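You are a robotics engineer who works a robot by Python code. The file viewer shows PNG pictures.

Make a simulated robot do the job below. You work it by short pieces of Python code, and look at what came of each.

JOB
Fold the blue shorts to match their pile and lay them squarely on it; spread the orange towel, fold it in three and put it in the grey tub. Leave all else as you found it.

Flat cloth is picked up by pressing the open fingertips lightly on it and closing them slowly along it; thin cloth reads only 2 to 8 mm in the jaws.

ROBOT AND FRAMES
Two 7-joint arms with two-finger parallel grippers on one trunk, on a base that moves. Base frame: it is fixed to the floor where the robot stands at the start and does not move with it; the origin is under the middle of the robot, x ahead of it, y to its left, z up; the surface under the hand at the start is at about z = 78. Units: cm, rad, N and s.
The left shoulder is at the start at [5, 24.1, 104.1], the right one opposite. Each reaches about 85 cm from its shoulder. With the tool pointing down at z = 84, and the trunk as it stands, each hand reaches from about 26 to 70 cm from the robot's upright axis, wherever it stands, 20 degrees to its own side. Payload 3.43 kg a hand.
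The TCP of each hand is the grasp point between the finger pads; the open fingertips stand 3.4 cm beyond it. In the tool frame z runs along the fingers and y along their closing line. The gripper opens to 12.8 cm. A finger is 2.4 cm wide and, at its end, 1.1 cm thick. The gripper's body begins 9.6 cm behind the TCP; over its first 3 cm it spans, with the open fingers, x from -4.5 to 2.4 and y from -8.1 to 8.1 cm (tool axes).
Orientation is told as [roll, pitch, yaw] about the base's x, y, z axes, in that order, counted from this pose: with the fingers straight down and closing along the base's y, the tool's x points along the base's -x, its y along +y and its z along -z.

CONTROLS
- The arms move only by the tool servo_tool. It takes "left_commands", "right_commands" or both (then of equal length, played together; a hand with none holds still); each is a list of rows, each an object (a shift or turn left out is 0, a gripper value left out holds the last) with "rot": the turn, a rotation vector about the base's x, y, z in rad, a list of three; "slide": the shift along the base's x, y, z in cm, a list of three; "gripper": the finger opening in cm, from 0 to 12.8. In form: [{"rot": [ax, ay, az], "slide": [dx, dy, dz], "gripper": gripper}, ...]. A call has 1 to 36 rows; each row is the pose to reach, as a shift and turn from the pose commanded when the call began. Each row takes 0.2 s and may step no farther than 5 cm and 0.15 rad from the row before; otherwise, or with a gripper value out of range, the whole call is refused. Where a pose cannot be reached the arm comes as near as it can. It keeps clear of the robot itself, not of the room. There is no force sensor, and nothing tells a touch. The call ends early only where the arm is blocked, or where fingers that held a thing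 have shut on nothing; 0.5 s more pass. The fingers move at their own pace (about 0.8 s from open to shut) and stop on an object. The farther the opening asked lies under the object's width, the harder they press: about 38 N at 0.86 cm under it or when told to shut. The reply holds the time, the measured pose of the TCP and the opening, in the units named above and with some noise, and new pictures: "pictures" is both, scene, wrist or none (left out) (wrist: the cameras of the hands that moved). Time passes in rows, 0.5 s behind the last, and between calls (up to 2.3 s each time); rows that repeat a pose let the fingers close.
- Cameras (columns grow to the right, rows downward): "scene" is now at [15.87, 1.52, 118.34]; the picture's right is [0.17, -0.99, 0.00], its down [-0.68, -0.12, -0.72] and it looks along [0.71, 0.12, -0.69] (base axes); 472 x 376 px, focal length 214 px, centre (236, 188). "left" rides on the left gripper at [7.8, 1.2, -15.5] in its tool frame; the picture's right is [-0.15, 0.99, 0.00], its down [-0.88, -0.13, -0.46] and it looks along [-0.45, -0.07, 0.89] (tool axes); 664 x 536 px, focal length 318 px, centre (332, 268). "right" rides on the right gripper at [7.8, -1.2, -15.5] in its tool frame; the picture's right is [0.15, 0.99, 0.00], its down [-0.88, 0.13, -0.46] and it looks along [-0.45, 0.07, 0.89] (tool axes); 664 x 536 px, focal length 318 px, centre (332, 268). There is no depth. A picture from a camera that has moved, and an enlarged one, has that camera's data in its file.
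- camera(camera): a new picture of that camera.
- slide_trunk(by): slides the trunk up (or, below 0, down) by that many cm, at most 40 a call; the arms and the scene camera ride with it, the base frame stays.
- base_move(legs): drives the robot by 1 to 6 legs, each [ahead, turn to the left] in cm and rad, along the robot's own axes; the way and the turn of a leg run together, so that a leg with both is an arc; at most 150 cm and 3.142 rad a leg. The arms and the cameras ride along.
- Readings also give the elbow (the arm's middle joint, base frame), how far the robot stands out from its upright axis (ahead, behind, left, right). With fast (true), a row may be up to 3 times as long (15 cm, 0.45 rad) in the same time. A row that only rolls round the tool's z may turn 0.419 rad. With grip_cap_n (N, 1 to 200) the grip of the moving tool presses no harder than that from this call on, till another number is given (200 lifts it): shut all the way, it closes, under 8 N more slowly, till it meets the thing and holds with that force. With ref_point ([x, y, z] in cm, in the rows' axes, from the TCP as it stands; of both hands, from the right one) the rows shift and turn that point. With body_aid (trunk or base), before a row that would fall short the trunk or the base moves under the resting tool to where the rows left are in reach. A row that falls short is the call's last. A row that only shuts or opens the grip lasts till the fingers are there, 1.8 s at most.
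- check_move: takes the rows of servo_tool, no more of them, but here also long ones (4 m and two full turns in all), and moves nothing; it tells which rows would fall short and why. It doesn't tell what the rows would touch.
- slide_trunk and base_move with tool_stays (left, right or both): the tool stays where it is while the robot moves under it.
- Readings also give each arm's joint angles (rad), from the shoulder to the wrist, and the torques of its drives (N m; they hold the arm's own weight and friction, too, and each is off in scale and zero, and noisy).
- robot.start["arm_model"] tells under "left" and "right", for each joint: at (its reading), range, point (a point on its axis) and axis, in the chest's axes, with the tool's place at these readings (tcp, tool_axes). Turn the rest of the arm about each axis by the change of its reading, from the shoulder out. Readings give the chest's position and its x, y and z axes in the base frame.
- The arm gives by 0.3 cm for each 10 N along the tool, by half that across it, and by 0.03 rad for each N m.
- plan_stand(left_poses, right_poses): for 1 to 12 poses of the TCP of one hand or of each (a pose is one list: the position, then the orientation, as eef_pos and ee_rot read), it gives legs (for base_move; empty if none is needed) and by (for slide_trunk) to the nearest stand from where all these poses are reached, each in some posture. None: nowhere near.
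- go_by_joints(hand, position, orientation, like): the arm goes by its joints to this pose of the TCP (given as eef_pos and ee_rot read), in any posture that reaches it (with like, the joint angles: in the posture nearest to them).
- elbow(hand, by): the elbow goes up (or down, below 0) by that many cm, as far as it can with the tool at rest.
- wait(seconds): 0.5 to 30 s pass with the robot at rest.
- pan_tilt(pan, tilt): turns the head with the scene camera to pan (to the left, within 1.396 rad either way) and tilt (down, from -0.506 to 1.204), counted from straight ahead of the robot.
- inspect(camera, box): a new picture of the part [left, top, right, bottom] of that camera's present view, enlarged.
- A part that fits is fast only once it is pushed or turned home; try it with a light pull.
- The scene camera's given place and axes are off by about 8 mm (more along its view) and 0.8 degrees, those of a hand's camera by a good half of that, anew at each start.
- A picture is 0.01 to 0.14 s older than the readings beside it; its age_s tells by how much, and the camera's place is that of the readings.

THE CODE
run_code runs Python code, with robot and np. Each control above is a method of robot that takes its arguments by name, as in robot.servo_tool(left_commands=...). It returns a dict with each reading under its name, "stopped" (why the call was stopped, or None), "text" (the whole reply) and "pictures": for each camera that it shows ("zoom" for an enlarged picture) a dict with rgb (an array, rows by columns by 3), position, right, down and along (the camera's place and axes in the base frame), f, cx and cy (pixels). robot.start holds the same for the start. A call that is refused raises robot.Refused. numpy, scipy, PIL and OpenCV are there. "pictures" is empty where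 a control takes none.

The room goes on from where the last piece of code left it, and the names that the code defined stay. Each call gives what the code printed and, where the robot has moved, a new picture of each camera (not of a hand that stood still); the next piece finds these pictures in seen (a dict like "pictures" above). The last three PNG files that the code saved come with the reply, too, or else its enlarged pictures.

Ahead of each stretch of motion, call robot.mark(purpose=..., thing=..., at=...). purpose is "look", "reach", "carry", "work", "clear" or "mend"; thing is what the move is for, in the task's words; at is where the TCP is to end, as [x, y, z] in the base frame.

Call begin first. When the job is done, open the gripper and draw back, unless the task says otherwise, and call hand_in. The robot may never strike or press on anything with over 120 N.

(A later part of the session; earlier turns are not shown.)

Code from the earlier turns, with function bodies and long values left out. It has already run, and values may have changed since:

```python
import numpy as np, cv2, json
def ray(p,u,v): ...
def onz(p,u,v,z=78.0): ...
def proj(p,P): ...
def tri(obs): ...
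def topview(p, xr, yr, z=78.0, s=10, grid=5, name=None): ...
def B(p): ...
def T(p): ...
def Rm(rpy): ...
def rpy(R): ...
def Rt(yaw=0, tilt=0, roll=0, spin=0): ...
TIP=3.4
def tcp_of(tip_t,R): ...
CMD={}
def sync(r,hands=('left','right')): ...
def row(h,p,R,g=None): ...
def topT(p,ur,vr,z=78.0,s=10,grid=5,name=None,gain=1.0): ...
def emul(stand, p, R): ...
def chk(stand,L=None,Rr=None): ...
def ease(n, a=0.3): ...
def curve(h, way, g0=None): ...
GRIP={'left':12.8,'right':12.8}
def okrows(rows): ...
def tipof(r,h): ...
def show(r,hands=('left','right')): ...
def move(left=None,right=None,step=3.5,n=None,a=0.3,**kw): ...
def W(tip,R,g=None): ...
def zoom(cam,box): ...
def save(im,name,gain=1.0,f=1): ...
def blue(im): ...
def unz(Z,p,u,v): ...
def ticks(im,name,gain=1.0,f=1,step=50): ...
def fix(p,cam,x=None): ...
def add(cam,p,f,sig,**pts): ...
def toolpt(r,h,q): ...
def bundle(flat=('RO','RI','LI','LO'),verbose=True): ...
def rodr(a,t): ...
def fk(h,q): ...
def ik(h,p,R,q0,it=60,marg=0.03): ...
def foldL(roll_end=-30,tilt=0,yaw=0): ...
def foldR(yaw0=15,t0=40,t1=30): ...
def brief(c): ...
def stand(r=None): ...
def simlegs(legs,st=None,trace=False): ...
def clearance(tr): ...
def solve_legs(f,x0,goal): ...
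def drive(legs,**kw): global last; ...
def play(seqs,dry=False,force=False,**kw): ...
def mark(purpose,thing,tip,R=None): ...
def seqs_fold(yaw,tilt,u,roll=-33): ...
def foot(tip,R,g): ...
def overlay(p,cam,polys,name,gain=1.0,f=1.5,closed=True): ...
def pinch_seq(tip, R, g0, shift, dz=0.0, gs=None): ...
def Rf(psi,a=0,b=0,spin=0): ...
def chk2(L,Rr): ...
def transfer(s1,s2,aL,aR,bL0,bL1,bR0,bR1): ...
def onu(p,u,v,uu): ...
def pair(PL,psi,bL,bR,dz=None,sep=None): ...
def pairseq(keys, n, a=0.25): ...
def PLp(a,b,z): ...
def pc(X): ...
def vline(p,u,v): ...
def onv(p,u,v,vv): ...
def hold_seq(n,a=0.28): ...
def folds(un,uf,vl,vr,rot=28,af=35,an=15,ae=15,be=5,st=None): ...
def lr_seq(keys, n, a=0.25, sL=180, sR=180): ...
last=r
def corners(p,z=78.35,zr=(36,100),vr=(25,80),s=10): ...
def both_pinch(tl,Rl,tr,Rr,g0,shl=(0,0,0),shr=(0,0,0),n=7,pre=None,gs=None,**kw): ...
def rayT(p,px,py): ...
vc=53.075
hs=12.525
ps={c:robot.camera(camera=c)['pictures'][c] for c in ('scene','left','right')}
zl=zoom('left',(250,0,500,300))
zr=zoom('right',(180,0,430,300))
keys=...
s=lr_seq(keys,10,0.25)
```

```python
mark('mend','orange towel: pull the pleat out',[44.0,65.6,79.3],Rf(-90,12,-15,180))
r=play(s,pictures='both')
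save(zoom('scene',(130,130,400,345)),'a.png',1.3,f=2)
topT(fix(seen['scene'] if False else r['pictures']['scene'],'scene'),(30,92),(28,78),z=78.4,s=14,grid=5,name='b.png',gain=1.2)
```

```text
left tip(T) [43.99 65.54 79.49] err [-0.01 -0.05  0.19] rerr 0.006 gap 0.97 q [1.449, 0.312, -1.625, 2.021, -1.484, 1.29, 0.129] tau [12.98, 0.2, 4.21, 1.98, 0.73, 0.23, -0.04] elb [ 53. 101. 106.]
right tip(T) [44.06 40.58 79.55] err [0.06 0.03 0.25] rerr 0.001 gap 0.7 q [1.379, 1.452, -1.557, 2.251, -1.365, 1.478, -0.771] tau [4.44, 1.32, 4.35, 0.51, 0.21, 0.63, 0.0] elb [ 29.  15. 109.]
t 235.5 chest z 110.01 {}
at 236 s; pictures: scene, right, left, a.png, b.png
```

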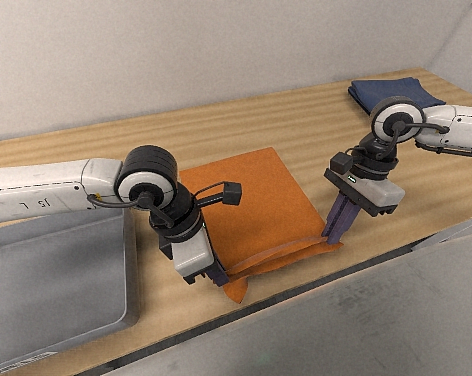

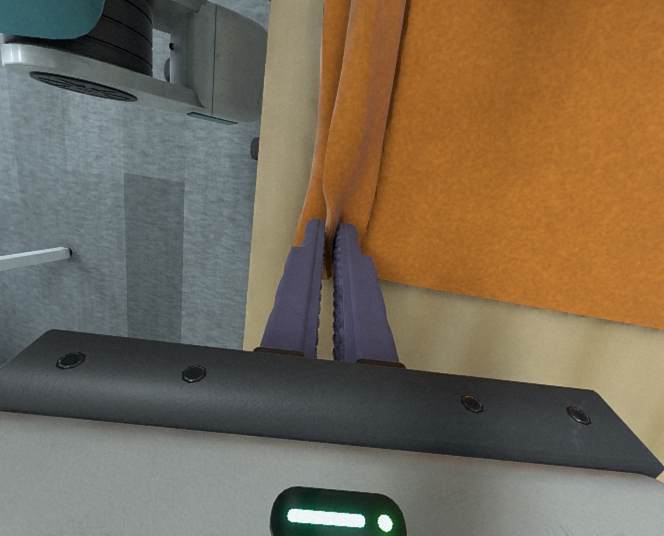

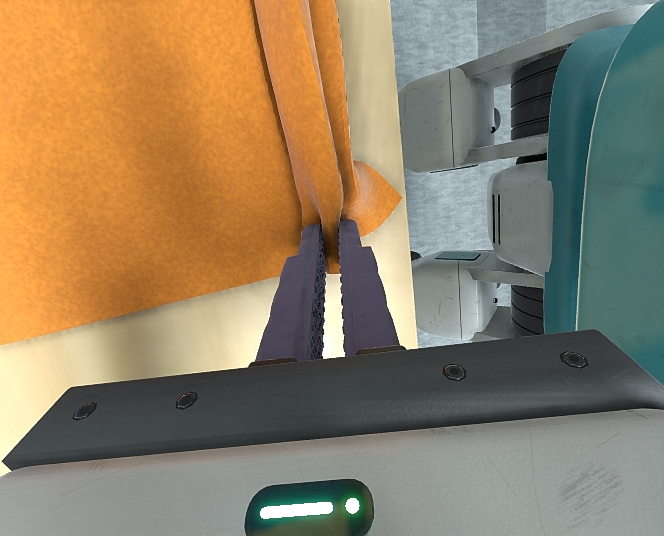

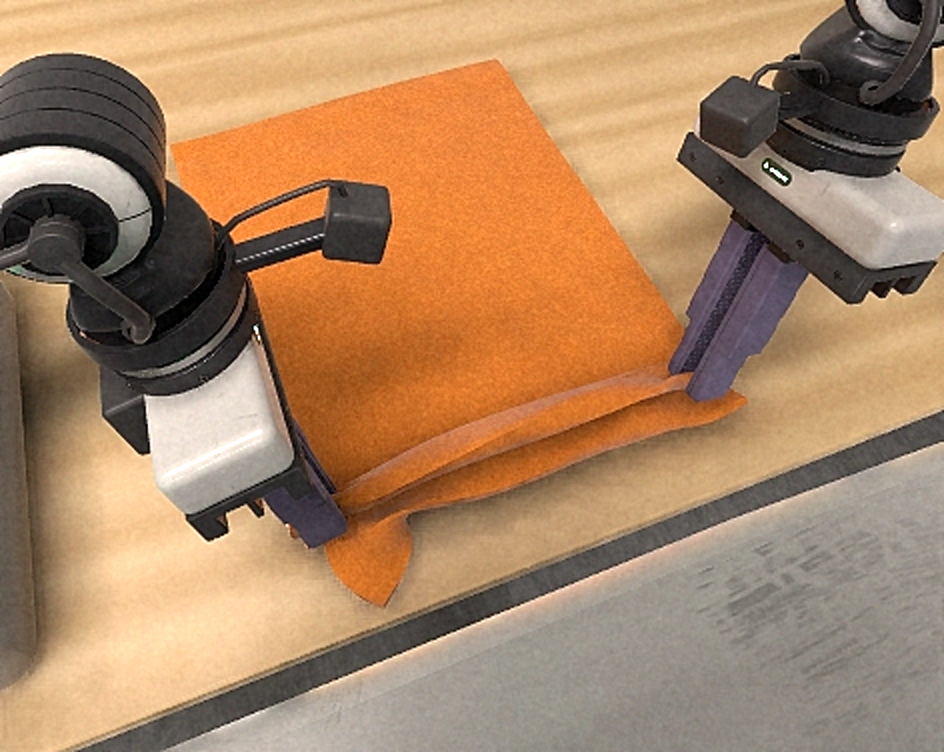

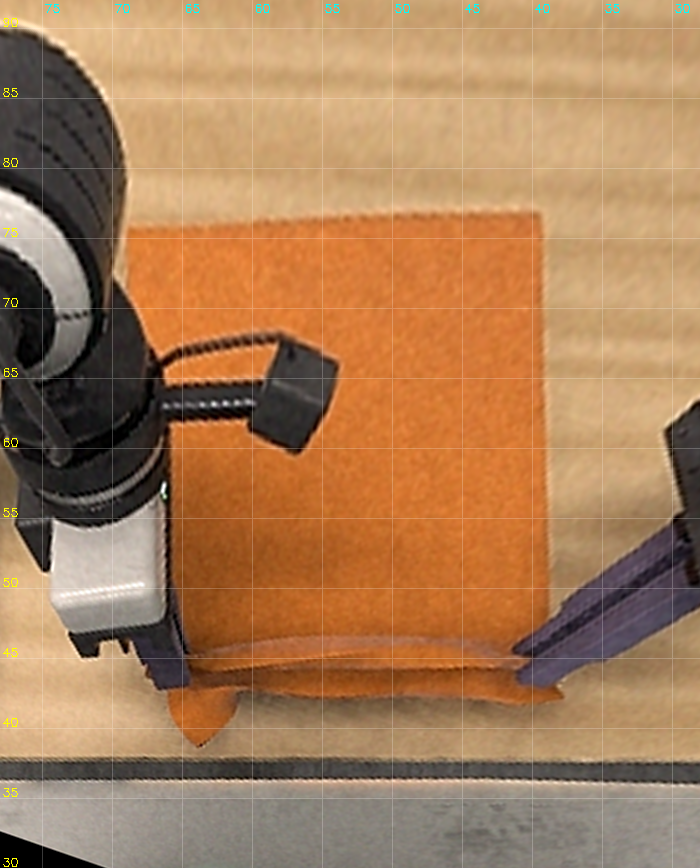

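```python
for bb,ue in ((-25,38.8),(-30,38.5),(-35,38.5)):
    keys=[[44.0,vc,79.3,hs,12,-15,0],[43.0,vc,85,hs,12,-20,0],[41,vc,89.5,hs,12,bb,0],[ue,vc,88,hs,12,bb,0],[ue,vc,83,hs,12,bb,0],[ue+0.5,vc,79.3,hs,12,bb,0]]
    s=lr_seq(keys,16,0.25)
    print(bb,ue); play(s,dry=True)
for rot,af,b_ in ((0,20,0),(0,30,0),(0,38,0),(15,25,0),(20,30,0),(25,35,0),(30,35,0),(0,20,15),(0,20,25)):
    L=[(None,[44,65.6,88],Rf(-90,15,-15,180)),(None,[66,66.3,86],Rf(-90+rot,af,b_,180)),(None,[66,66.3,78.4],Rf(-90+rot,af,b_,180)),(None,[75,66.3,78.4],Rf(-90+rot,af,b_,180)),(None,[80,66.3,78.4],Rf(-90+rot,af,b_,180)),(None,[83.5,66.3,78.4],Rf(-90+rot,af,b_,180)),(None,[85.5,66.3,78.4],Rf(-90+rot,af,b_,180))]
    Rr=[(None,[44,40.6,88],Rf(90,15,15,180)),(None,[66,41,86],Rf(90-rot,af,-b_,180)),(None,[66,41,78.4],Rf(90-rot,af,-b_,180)),(None,[75,41,78.4],Rf(90-rot,af,-b_,180)),(None,[80,41,78.4],Rf(90-rot,af,-b_,180)),(None,[83.5,41,78.4],Rf(90-rot,af,-b_,180)),(None,[85.5,41,78.4],Rf(90-rot,af,-b_,180))]
    print(rot,af,b_,brief(chk2(L,Rr)))
```

```text
-25 38.8
CHECK: OK
-30 38.5
CHECK: OK
-35 38.5
CHECK: OK
0 20 0 L:row 6, 7|row 6: the arm is stretched|2.2 R:row 6, 7|row 6: the arm is stretched|0.9
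0 30 0 L:row 6, 7|row 6: the arm is stretched|1.3 R:row 6, 7|row 6: the arm is stretched|2.3
0 38 0 L:row 6, 7|row 6: the arm is stretched|0.9 R:row 6, 7|row 6: the arm is stretched|3.6
15 25 0 L:row 7|row 7: the arm is stretched|0.8 R:row 7|row 7: the arm is stretched|0.5
20 30 0 OK
25 35 0 OK
30 35 0 OK
0 20 15 OK
0 20 25 OK
at 236 s; pictures: scene
```

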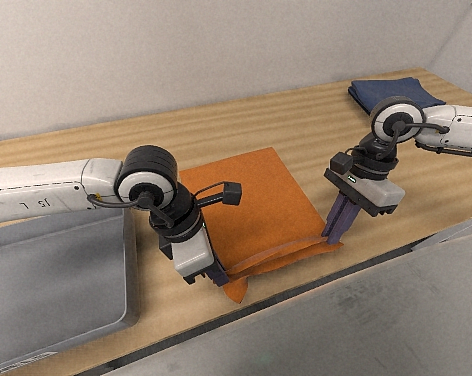

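```python
keys=[[44.0,vc,79.3,hs,12,-15,0],[43.6,vc,84.5,hs,12,-19,0],[42,vc,89.3,hs,12,-26,0],[38.5,vc,90,hs,12,-30,0]]
s=lr_seq(keys,9,0.3)
mark('mend','orange towel: hang the tucked hem over the table edge',[38.5,65.6,90],Rf(-90,12,-30,180))
r=play(s,pictures='both')
save(zoom('scene',(130,130,400,345)),'a.png',1.3,f=2)
```

```text
left tip(T) [38.5  65.57 90.03] err [ 0.   -0.04  0.03] rerr 0.003 gap 0.95 q [1.524, 0.3, -1.426, 1.998, -1.073, 1.426, 0.178] tau [13.75, -0.31, 5.68, 0.09, 0.99, -0.2, -0.1] elb [ 53. 101. 109.]
right tip(T) [38.48 40.53 90.06] err [-0.03 -0.03  0.06] rerr 0.004 gap 0.67 q [1.609, 1.442, -1.497, 2.234, -0.958, 1.834, -0.621] tau [5.88, -0.83, 6.2, -1.51, 0.6, 0.09, -0.04] elb [ 29.  15. 110.]
t 237.7 chest z 109.89 {}
at 238 s; pictures: scene, right, left, a.png
```

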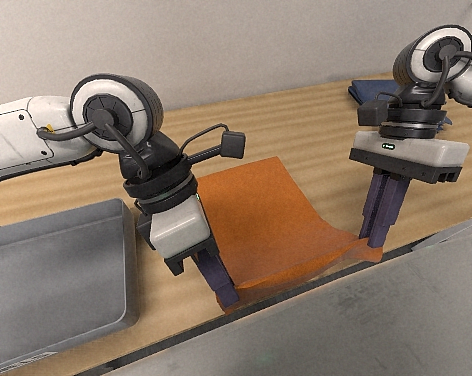

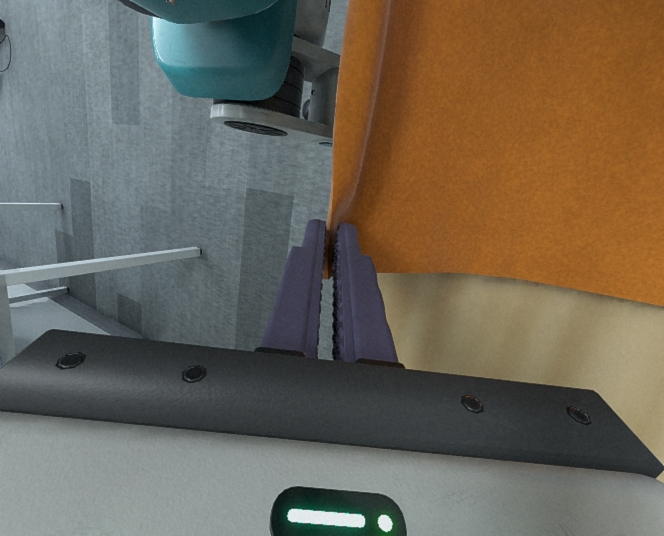

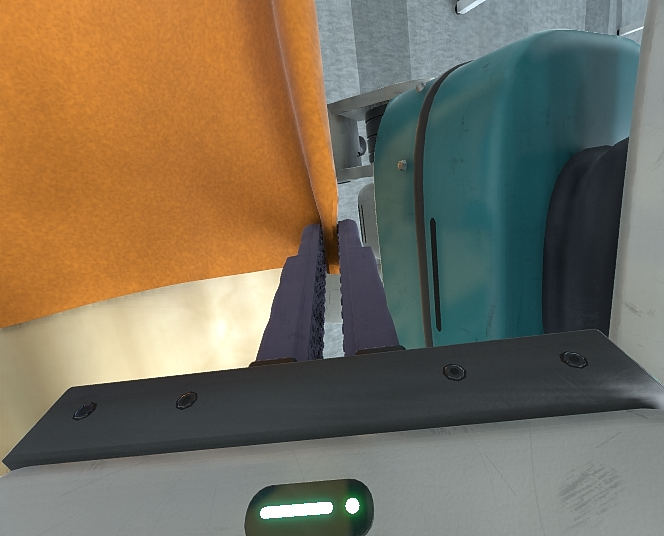

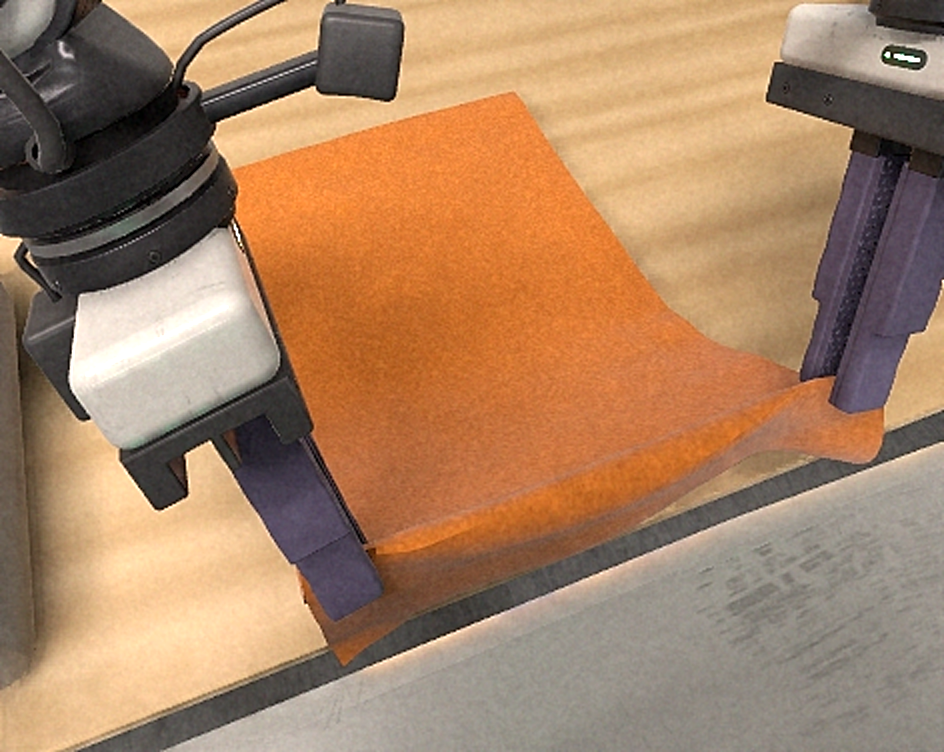

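```python
print(corners(fix(r['pictures']['scene'],'scene')))
keys=[[38.5,vc,90,hs,12,-30,0],[36.4,vc,88.6,hs,12,-35,0],[36.1,vc,84.8,hs,12,-35,0],[37.3,vc,81.5,hs,12,-30,0]]
s=lr_seq(keys,8,0.3)
mark('mend','orange towel: hang the tucked hem over the table edge',[37.3,65.6,81.5],Rf(-90,12,-30,180))
r=play(s,pictures='both')
save(zoom('scene',(130,130,400,345)),'a.png',1.3,f=2)
topT(fix(r['pictures']['scene'],'scene'),(30,92),(28,78),z=78.4,s=14,grid=5,name='b.png',gain=1.2)
print(corners(fix(r['pictures']['scene'],'scene')))
```

```text
({'NL': array([38. , 66.7]), 'NR': array([38.4, 30.4]), 'FL': array([71.5, 64.5]), 'FR': array([72.2, 40. ])}, np.float64(860.8799999999999))
left tip(T) [37.3  65.54 81.52] err [ 0.01 -0.06  0.01] rerr 0.007 gap 0.95 q [1.377, 0.309, -1.576, 2.021, -1.269, 1.314, 0.131] tau [14.08, -0.37, 5.86, 2.19, 0.68, -0.32, -0.02] elb [ 53. 101. 104.]
right tip(T) [37.32 40.55 81.5 ] err [ 0.02 -0.   -0.  ] rerr 0.004 gap 0.67 q [1.407, 1.459, -1.609, 2.26, -1.19, 1.632, -0.726] tau [6.02, 0.95, 6.75, 0.96, 0.58, 0.1, 0.01] elb [ 29.  15. 109.]
t 240.2 chest z 109.89 {}
({'NL': array([36.5, 67.7]), 'NR': array([36.4, 40. ]), 'FL': array([69.9, 69.2]), 'FR': array([70.9, 39.9])}, np.float64(839.74))
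at 241 s; pictures: scene, right, left, a.png, b.png
```

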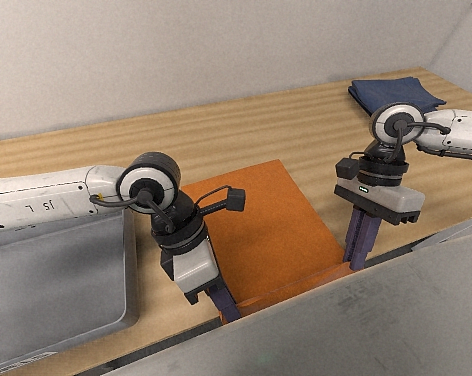

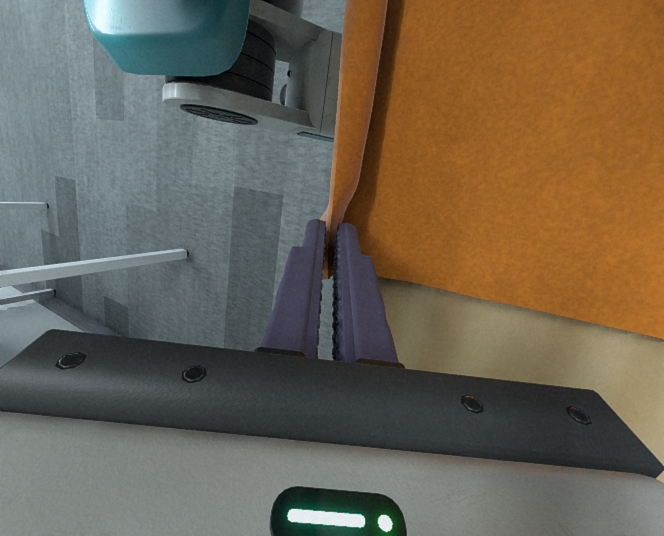

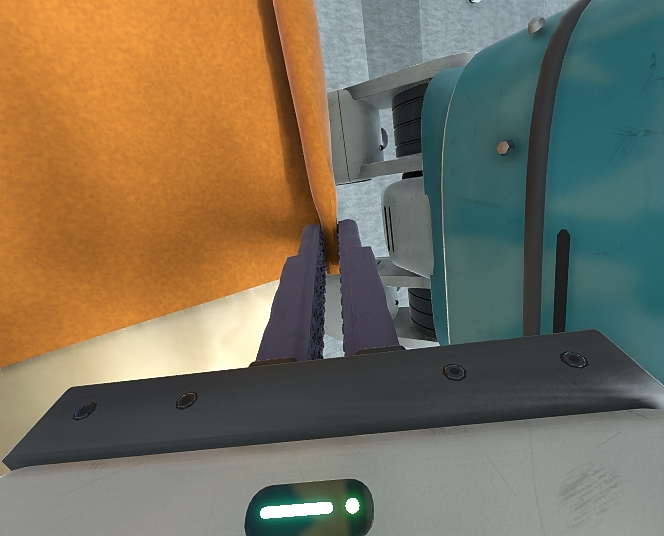

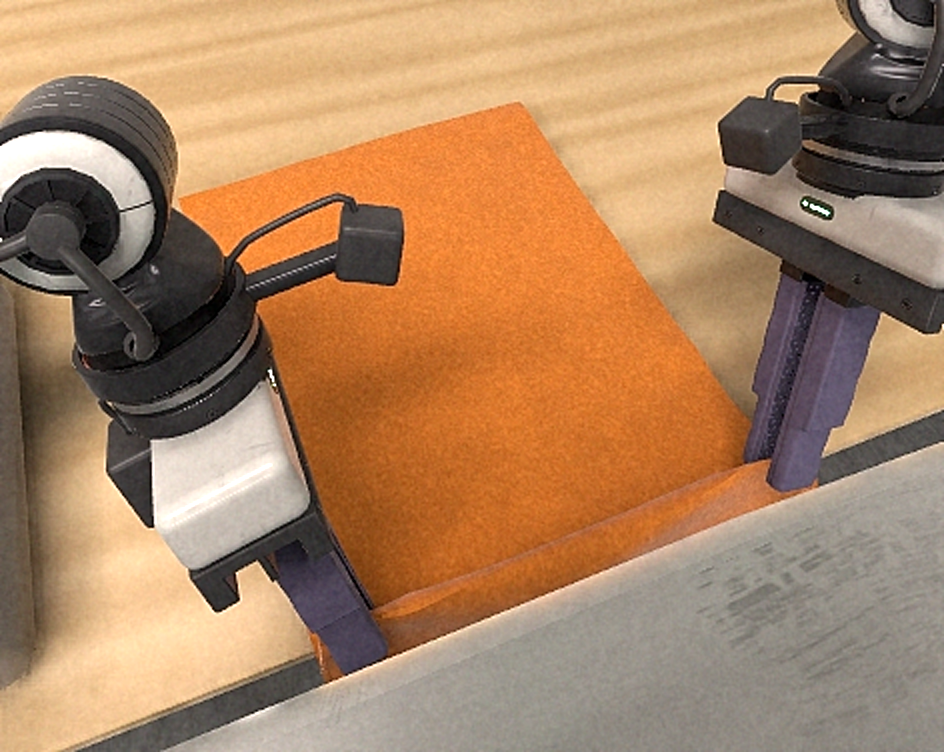

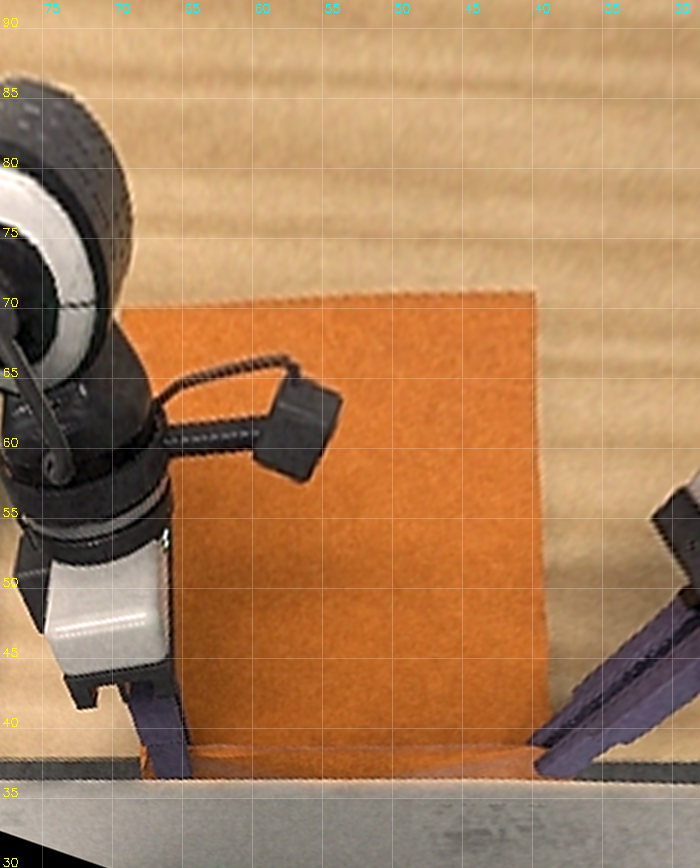

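```python
RLf=Rf(-90+15,25,0,180); RRf=Rf(90-15,25,0,180)
def hop(h,tip,Rend,sg):
    p0,R0_=CMD[h]; v0=T(p0+R0_[:,2]*TIP)[1]
    op=[(p0,R0_,2.2),(p0,R0_,3.2)]
    way=[W([38.8,v0,86.0],Rf(-90*sg,13,-24*sg,180),3.6),W([52,(v0+tip[1])/2,88],Rf((-90+8)*sg,19,-10*sg,180),5.5),W(np.array(tip)+[-1.2,0,3.5],Rend,6.5),W(tip,Rend,6.5)]
    g=GRIP[h]; GRIP[h]=3.2
    f,Lt=curve(h,way); GRIP[h]=g
    return op+[f(s) for s in ease(14,0.28)]
tR=[66.6,43.4,78.5]; tL=[65.5,65.7,78.5]
sR=hop('right',tR,RRf,-1); sL=hop('left',tL,RLf,1)
k=10
seq={'right':sR+[sR[-1]]*k,'left':[(CMD['left'][0],CMD['left'][1],0.0)]*k+sL}
print(len(seq['left']),[okrows([row(h,p,R) for p,R,g in seq[h]]) for h in seq],GRIP)
play(seq,dry=True)
```

```text
26 [True, True] {'left': 0, 'right': 0}
CHECK: OK
at 242 s; pictures: scene
```

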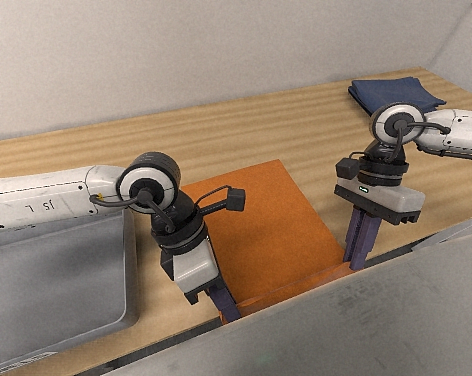

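```python
k=13
seq={'right':sR+[sR[-1]]*k,'left':[(CMD['left'][0],CMD['left'][1],0.0)]*k+sL}
mark('reach','orange towel: far corners, to draw it flat',tL,RLf)
r=play(seq,pictures='both')
save(zoom('scene',(130,110,400,325)),'a.png',1.3,f=2)
```

```text
right tip(T) [66.65 43.41 78.79] err [0.04 0.01 0.29] rerr 0.004 gap 6.44 q [1.382, 1.147, -1.546, 1.712, -1.346, 1.122, -0.834] tau [10.01, 1.35, 6.0, 0.37, -0.01, -0.09, 0.02] elb [ 38.  18. 107.]
left tip(T) [65.47 65.61 78.81] err [-0.02 -0.08  0.31] rerr 0.005 gap 6.26 q [1.405, 0.429, -1.58, 1.695, -1.709, 1.075, -0.047] tau [15.03, 0.0, 4.08, 1.05, -0.25, 0.25, -0.05] elb [ 52. 105. 105.]
t 248.8 chest z 110.08 {}
at 249 s; pictures: scene, right, left, a.png
```

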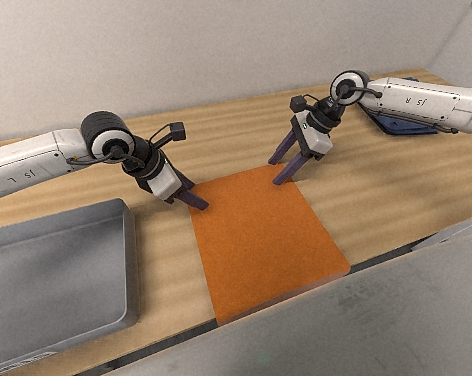

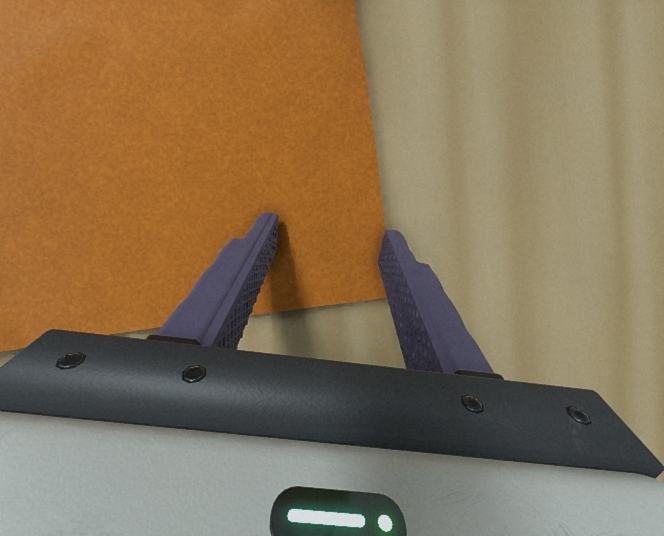

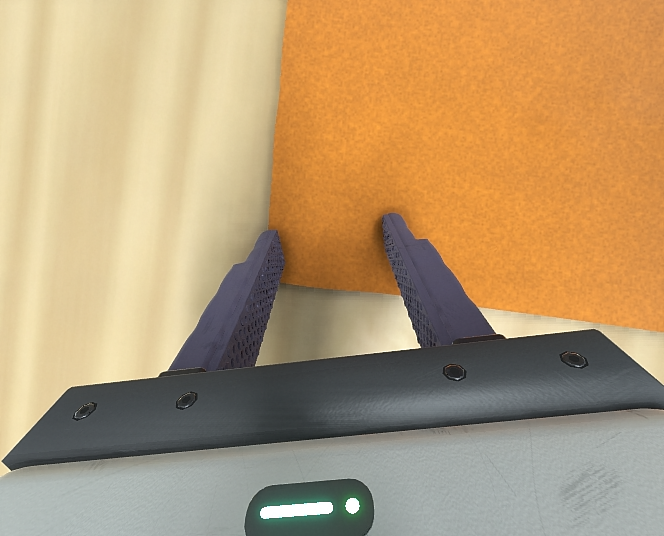

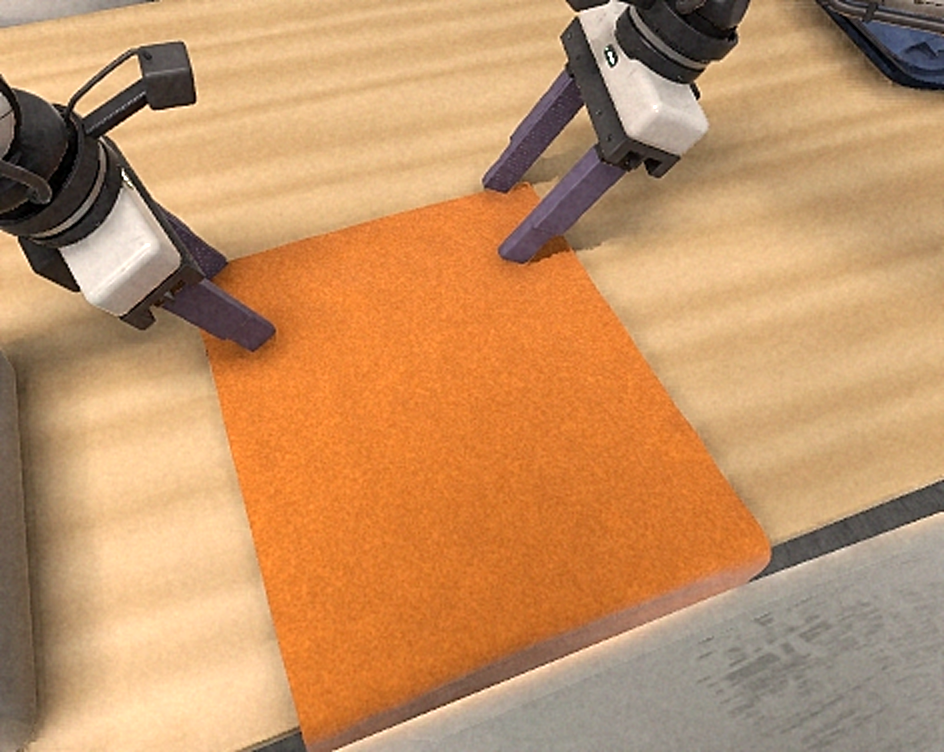

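```python
pl=fix(r['pictures']['left'],'left'); pr=fix(r['pictures']['right'],'right'); psn=fix(r['pictures']['scene'],'scene')
print('L far edge',[np.round(T(onz(pl,x,y,78.35)),1).tolist() for x,y in ((287,5),(278,120),(270,220))],'side',[np.round(T(onz(pl,x,y,78.35)),1).tolist() for x,y in ((285,283),(390,294),(640,328))])
print('R far edge',[np.round(T(onz(pr,x,y,78.35)),1).tolist() for x,y in ((357,5),(374,120),(385,225))],'side',[np.round(T(onz(pr,x,y,78.35)),1).tolist() for x,y in ((385,298),(260,315),(20,350))])
topT(psn,(30,92),(28,78),z=78.35,s=14,grid=5,name='b.png',gain=1.2)
```

```text
L far edge [[70.2, 51.4, 78.3], [69.9, 58.4, 78.3], [69.6, 64.8, 78.3]] side [[68.2, 68.7, 78.3], [61.3, 68.5, 78.3], [46.0, 68.5, 78.3]]
R far edge [[70.3, 57.7, 78.3], [70.5, 50.7, 78.3], [70.4, 44.1, 78.3]] side [[69.8, 39.4, 78.3], [61.8, 39.4, 78.3], [47.2, 39.3, 78.3]]
at 249 s; pictures: b.png
```

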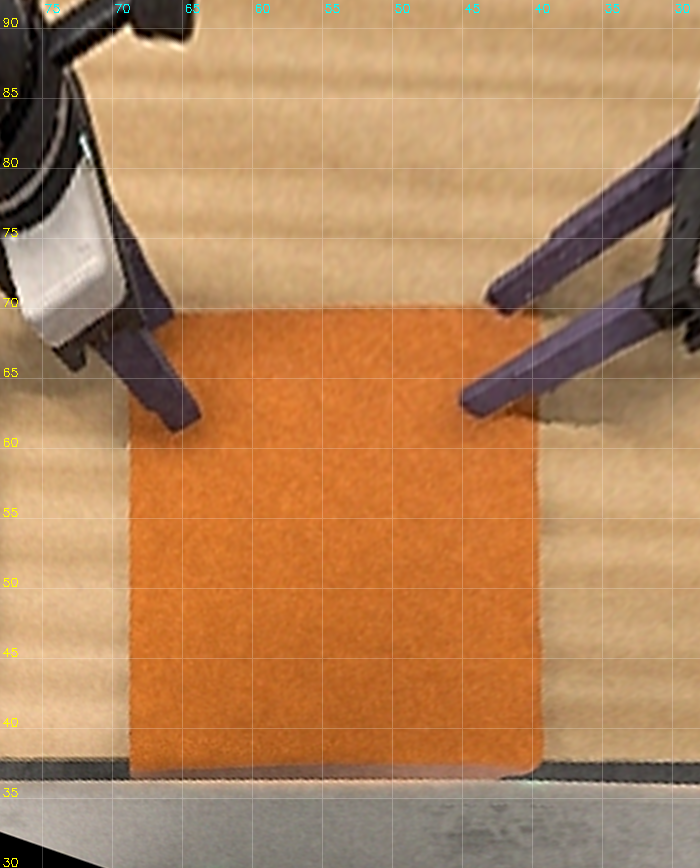

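```python
tL2=[83.5,65.3,78.55]; tR2=[84.0,43.0,78.55]
mark('work','orange towel: draw it flat',tL2,RLf)
r=move(left=[W(tL2,RLf)],right=[W(tR2,RRf)],n=14,a=0.25,pictures='both')
save(zoom('scene',(130,100,400,315)),'a.png',1.3,f=2)
topT(fix(r['pictures']['scene'],'scene'),(30,95),(28,78),z=78.35,s=14,grid=5,name='b.png',gain=1.2)
print(corners(fix(r['pictures']['scene'],'scene')))
```

```text
left tip(T) [83.35 65.28 78.81] err [-0.13 -0.02  0.26] rerr 0.004 gap 6.46 q [1.419, -0.065, -1.433, 0.466, -1.445, 1.206, -0.857] tau [20.2, -0.22, 1.94, 1.59, -0.18, -0.67, -0.03] elb [ 54.  90. 106.]
right tip(T) [83.92 42.97 78.81] err [-0.07 -0.03  0.26] rerr 0.004 gap 6.46 q [1.422, 0.501, -1.463, 0.559, -1.246, 1.36, -1.319] tau [18.34, 1.0, 4.32, 1.11, 0.08, -0.63, 0.09] elb [ 51.  32. 106.]
t 252.5 chest z 110.07 {}
({'NL': array([38.2, 68.6]), 'NR': array([38.1, 39.3]), 'FL': array([87. , 64.9]), 'FR': array([87. , 41.1])}, np.float64(1382.1299999999999))
at 253 s; pictures: scene, right, left, a.png, b.png
```

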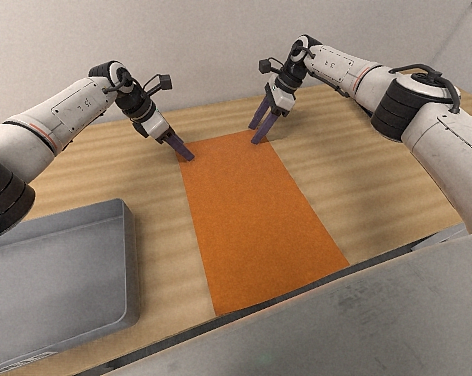

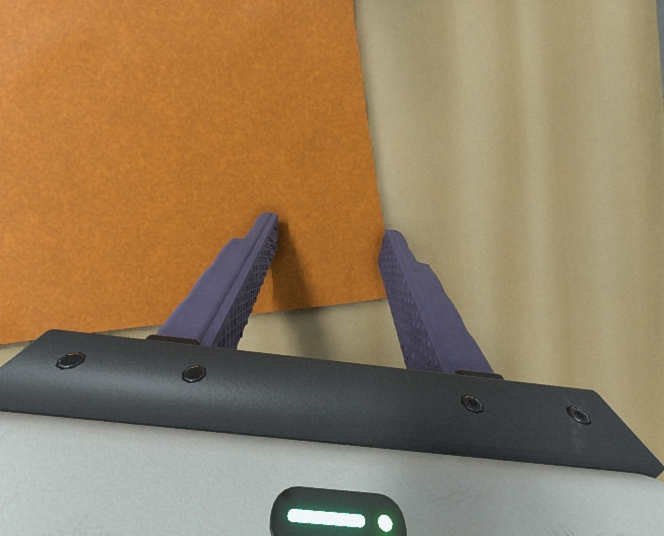

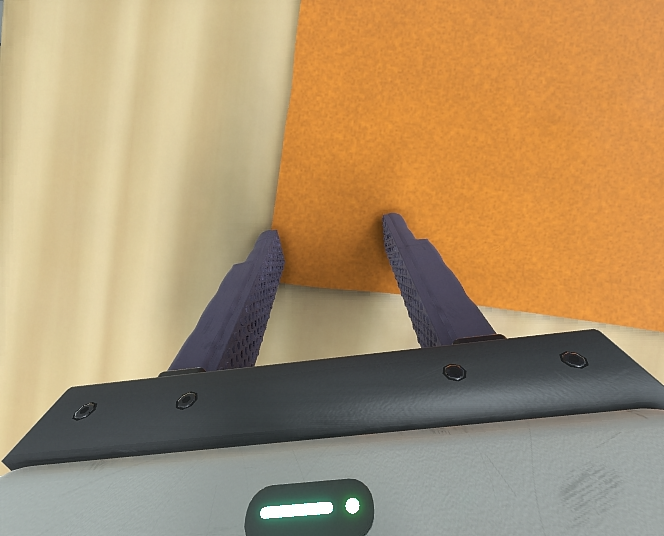

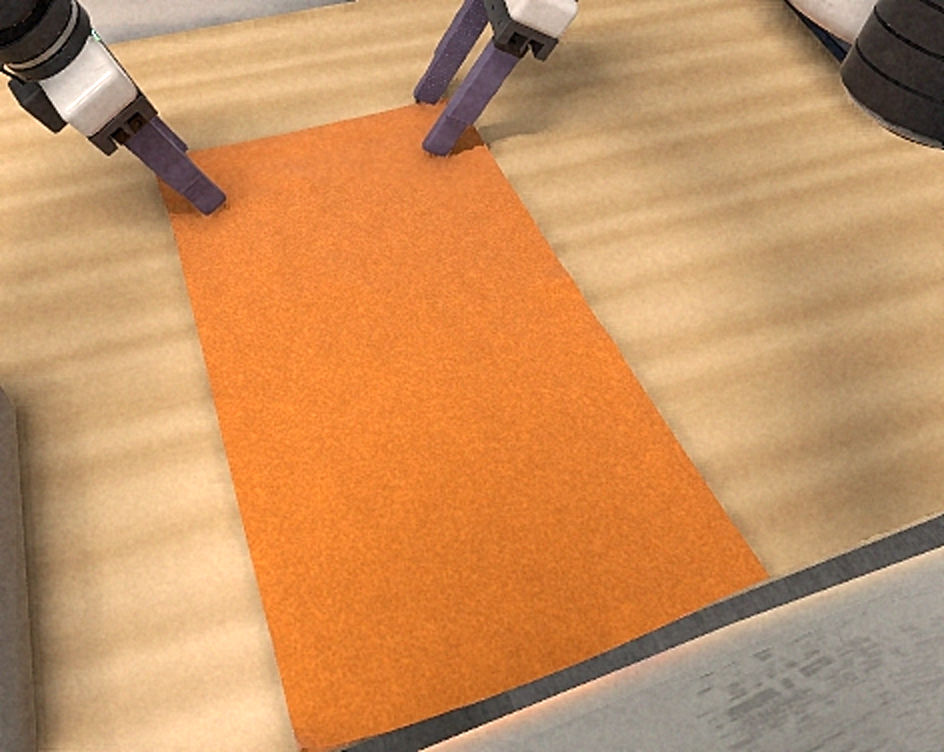

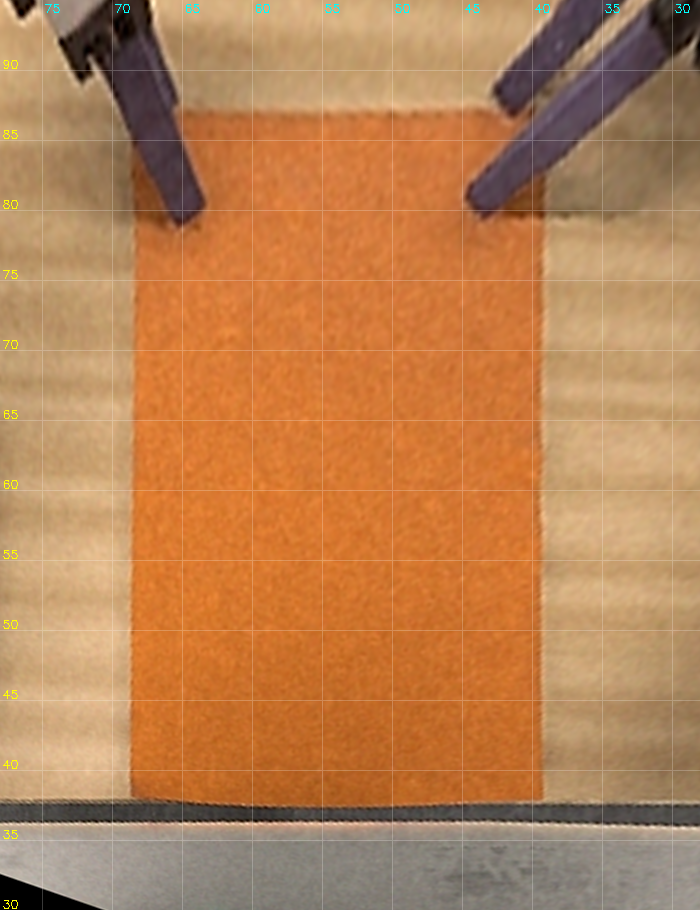

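```python
tLp=np.array([82.6,65.0,78.45]); tRp=np.array([83.0,42.9,78.45])
mark('clear','orange towel: hands off, spread',tLp+[0,0,5],RLf)
r=move(left=[W(tLp+[0.4,0.1,2],RLf),W(tLp+[0,0,5],RLf)],right=[W(tRp+[0.5,0,2],RRf),W(tRp+[0,0,5],RRf)],n=4,a=0.3,pictures='both')
pl=fix(r['pictures']['left'],'left'); pr=fix(r['pictures']['right'],'right'); psn=fix(r['pictures']['scene'],'scene')
print(corners(psn)); print(corners(pl,zr=(70,95),vr=(55,75))); print(corners(pr,zr=(70,95),vr=(30,52)))
topT(psn,(30,95),(28,78),z=78.35,s=14,grid=5,name='b.png',gain=1.2)
for an,uu in ((12,42.6),(12,43.2),(20,42.6)):
    L=[(None,[60,65.6,88],Rf(-90,15,10,180)),(None,[uu+1,66.2,84],Rf(-90,an,0,180)),(None,[uu,66.2,78.3],Rf(-90,an,0,180))]
    Rr=[(None,[60,41.6,88],Rf(90,15,-10,180)),(None,[uu+1,41.6,84],Rf(90,an,0,180)),(None,[uu,41.6,78.3],Rf(90,an,0,180))]
    kw={h+'_commands':[row(h,tcp_of(t,R),R,6.5) for _,t,R in q] for h,q in (('left',L),('right',Rr))}
    print(an,uu,brief(robot.check_move(**kw)))
```

```text
left tip(T) [82.59 64.93 83.5 ] err [-0.01 -0.08  0.06] rerr 0.004 gap 6.46 q [1.489, 0.007, -1.431, 0.639, -1.449, 1.257, -0.73] tau [22.35, -0.21, 3.87, 1.4, 0.49, -0.38, -0.04] elb [ 54.  92. 108.]
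right tip(T) [82.99 42.84 83.46] err [-0.   -0.06  0.01] rerr 0.002 gap 6.46 q [1.494, 0.592, -1.461, 0.731, -1.258, 1.405, -1.206] tau [19.86, 0.14, 6.59, 0.88, 0.55, -0.21, -0.02] elb [ 50.  30. 108.]
t 253.7 chest z 110.07 {}
({'NL': array([38.3, 68.6]), 'NR': array([38. , 39.4]), 'FL': array([87.2, 68.5]), 'FR': array([87.1, 42.1])}, np.float64(1415.8600000000001))
({'NL': array([77.8, 67.5]), 'NR': array([81.1, 58. ]), 'FL': array([86.4, 68.2]), 'FR': array([85.4, 57.3])}, np.float64(66.81))
({'NL': array([71.2, 52. ]), 'NR': array([70.3, 39.7]), 'FL': array([86.4, 52. ]), 'FR': array([86.9, 39.3])}, np.float64(148.0))
12 42.6 R:row 2, 3|row 2: joint 4 at its end (1 is at the shoulder)|0.5
12 43.2 OK
20 42.6 OK
at 254 s; pictures: scene, right, left, b.png
```

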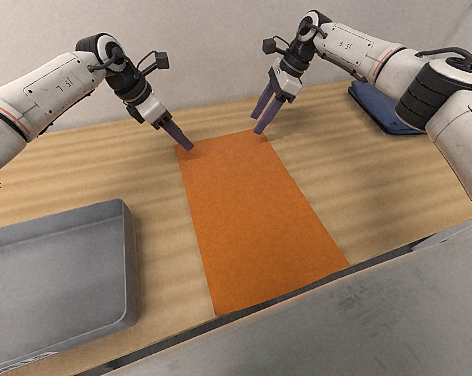

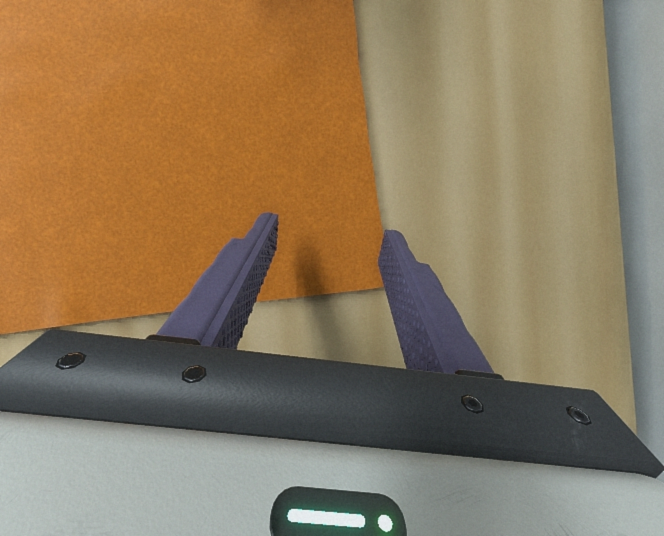

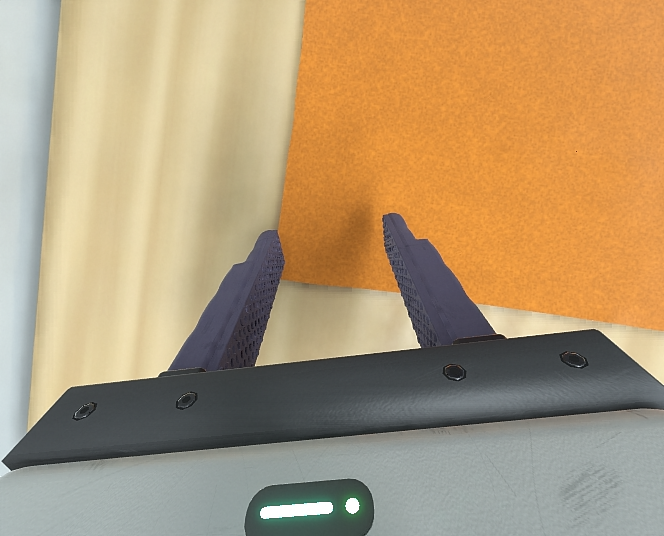

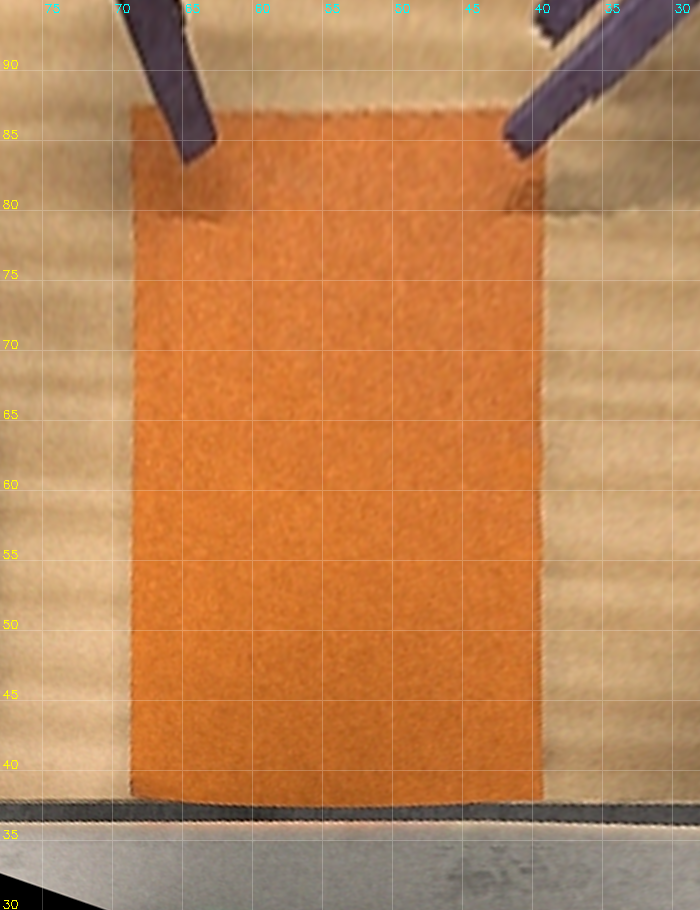

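```python
tLp=np.array([82.8,65.1,78.45]); tRp=np.array([82.9,42.8,78.45])
mark('reach','orange towel: far corners',tLp,RLf)
out={}
for h,t,R,sh in (('left',tLp,RLf,(0,-0.75,0)),('right',tRp,RRf,(0,0.75,0))):
    f,_=curve(h,[W(t,R,6.5)])
    out[h]=[f(x) for x in ease(4,0.35)]+pinch_seq(t,R,6.5,sh,gs=[g for g in np.arange(6.5-0.55,1.6,-0.55)]+[1.1,0])
r=play(out,pictures='both')
save(zoom('scene',(140,90,320,200)),'a.png',1.3,f=2)
print(corners(fix(r['pictures']['scene'],'scene')))
```

```text
left tip(T) [82.8  64.36 78.79] err [-0.    0.02  0.34] rerr 0.004 gap 0.47 q [1.414, -0.049, -1.44, 0.531, -1.456, 1.189, -0.806] tau [17.78, -0.66, 2.07, 1.4, 0.22, -0.09, -0.03] elb [ 54.  90. 105.]
right tip(T) [82.94 43.48 78.83] err [ 0.03 -0.06  0.38] rerr 0.004 gap 0.63 q [1.412, 0.572, -1.459, 0.717, -1.267, 1.325, -1.237] tau [15.74, 0.07, 5.08, 0.62, 0.32, -0.33, 0.1] elb [ 50.  30. 106.]
t 259.6 chest z 110.07 {}
({'NL': array([41.1, 68.4]), 'NR': array([40.7, 39.5]), 'FL': array([83.6, 67.2]), 'FR': array([84.3, 39.1])}, np.float64(1313.25))
at 260 s; pictures: scene, right, left, a.png
```

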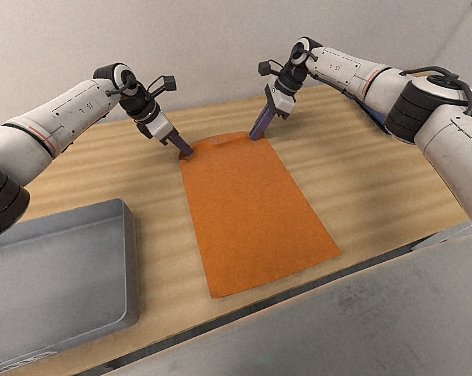

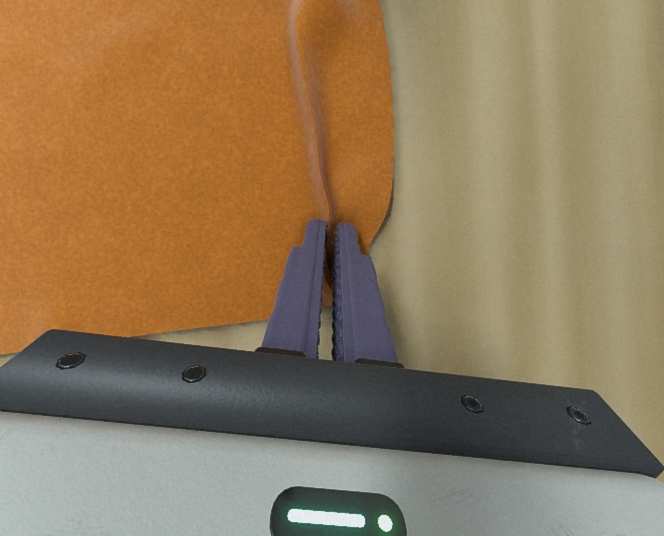

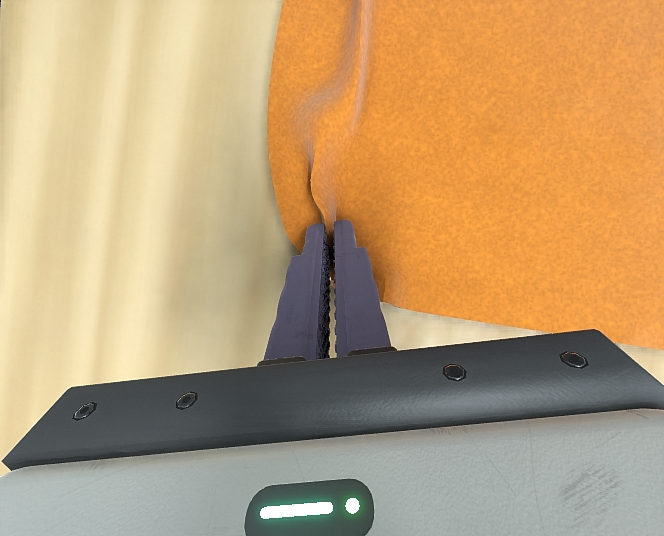

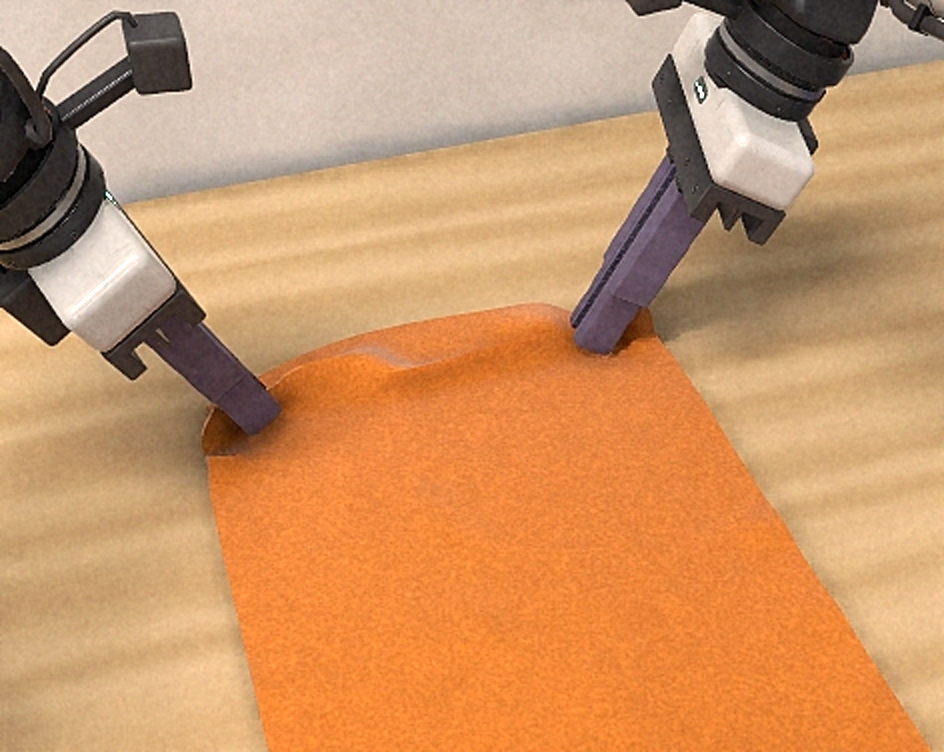

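```python
vc=53.95; hs=10.4
keys=[[82.85,vc,78.45,hs,25,0,15],[81.7,vc,82.0,hs,25,2,14],[78.3,vc,86.6,hs+0.1,24,8,9],[73.5,vc,88.3,hs+0.2,23,15,3],[68.8,vc,85.3,hs+0.3,22,20,-2],[66.9,vc,80.6,hs+0.3,22,20,-4]]
s=lr_seq(keys,14,0.25)
mark('work','orange towel: fold the far third over',[66.9,vc+hs+0.3,80.6],Rf(-94,22,20,180))
r=play(s,pictures='both')
save(zoom('scene',(140,110,360,290)),'a.png',1.3,f=2)
topT(fix(r['pictures']['scene'],'scene'),(35,90),(28,78),z=78.5,s=14,grid=5,name='b.png',gain=1.2)
```

```text
left tip(T) [66.87 64.6  80.63] err [-0.05 -0.05  0.03] rerr 0.007 gap 0.45 q [1.487, 0.422, -1.66, 1.824, -1.944, 1.018, -0.204] tau [16.08, 0.81, 6.2, 0.73, -0.35, 0.0, -0.14] elb [ 52. 104. 107.]
right tip(T) [66.84 43.23 80.63] err [-0.05 -0.02  0.04] rerr 0.004 gap 0.61 q [1.426, 1.276, -1.588, 1.915, -1.489, 0.953, -1.126] tau [9.72, 0.61, 8.05, 0.13, -0.07, -0.64, -0.13] elb [ 34.  16. 108.]
t 262.8 chest z 109.93 {}
at 263 s; pictures: scene, right, left, a.png, b.png
```

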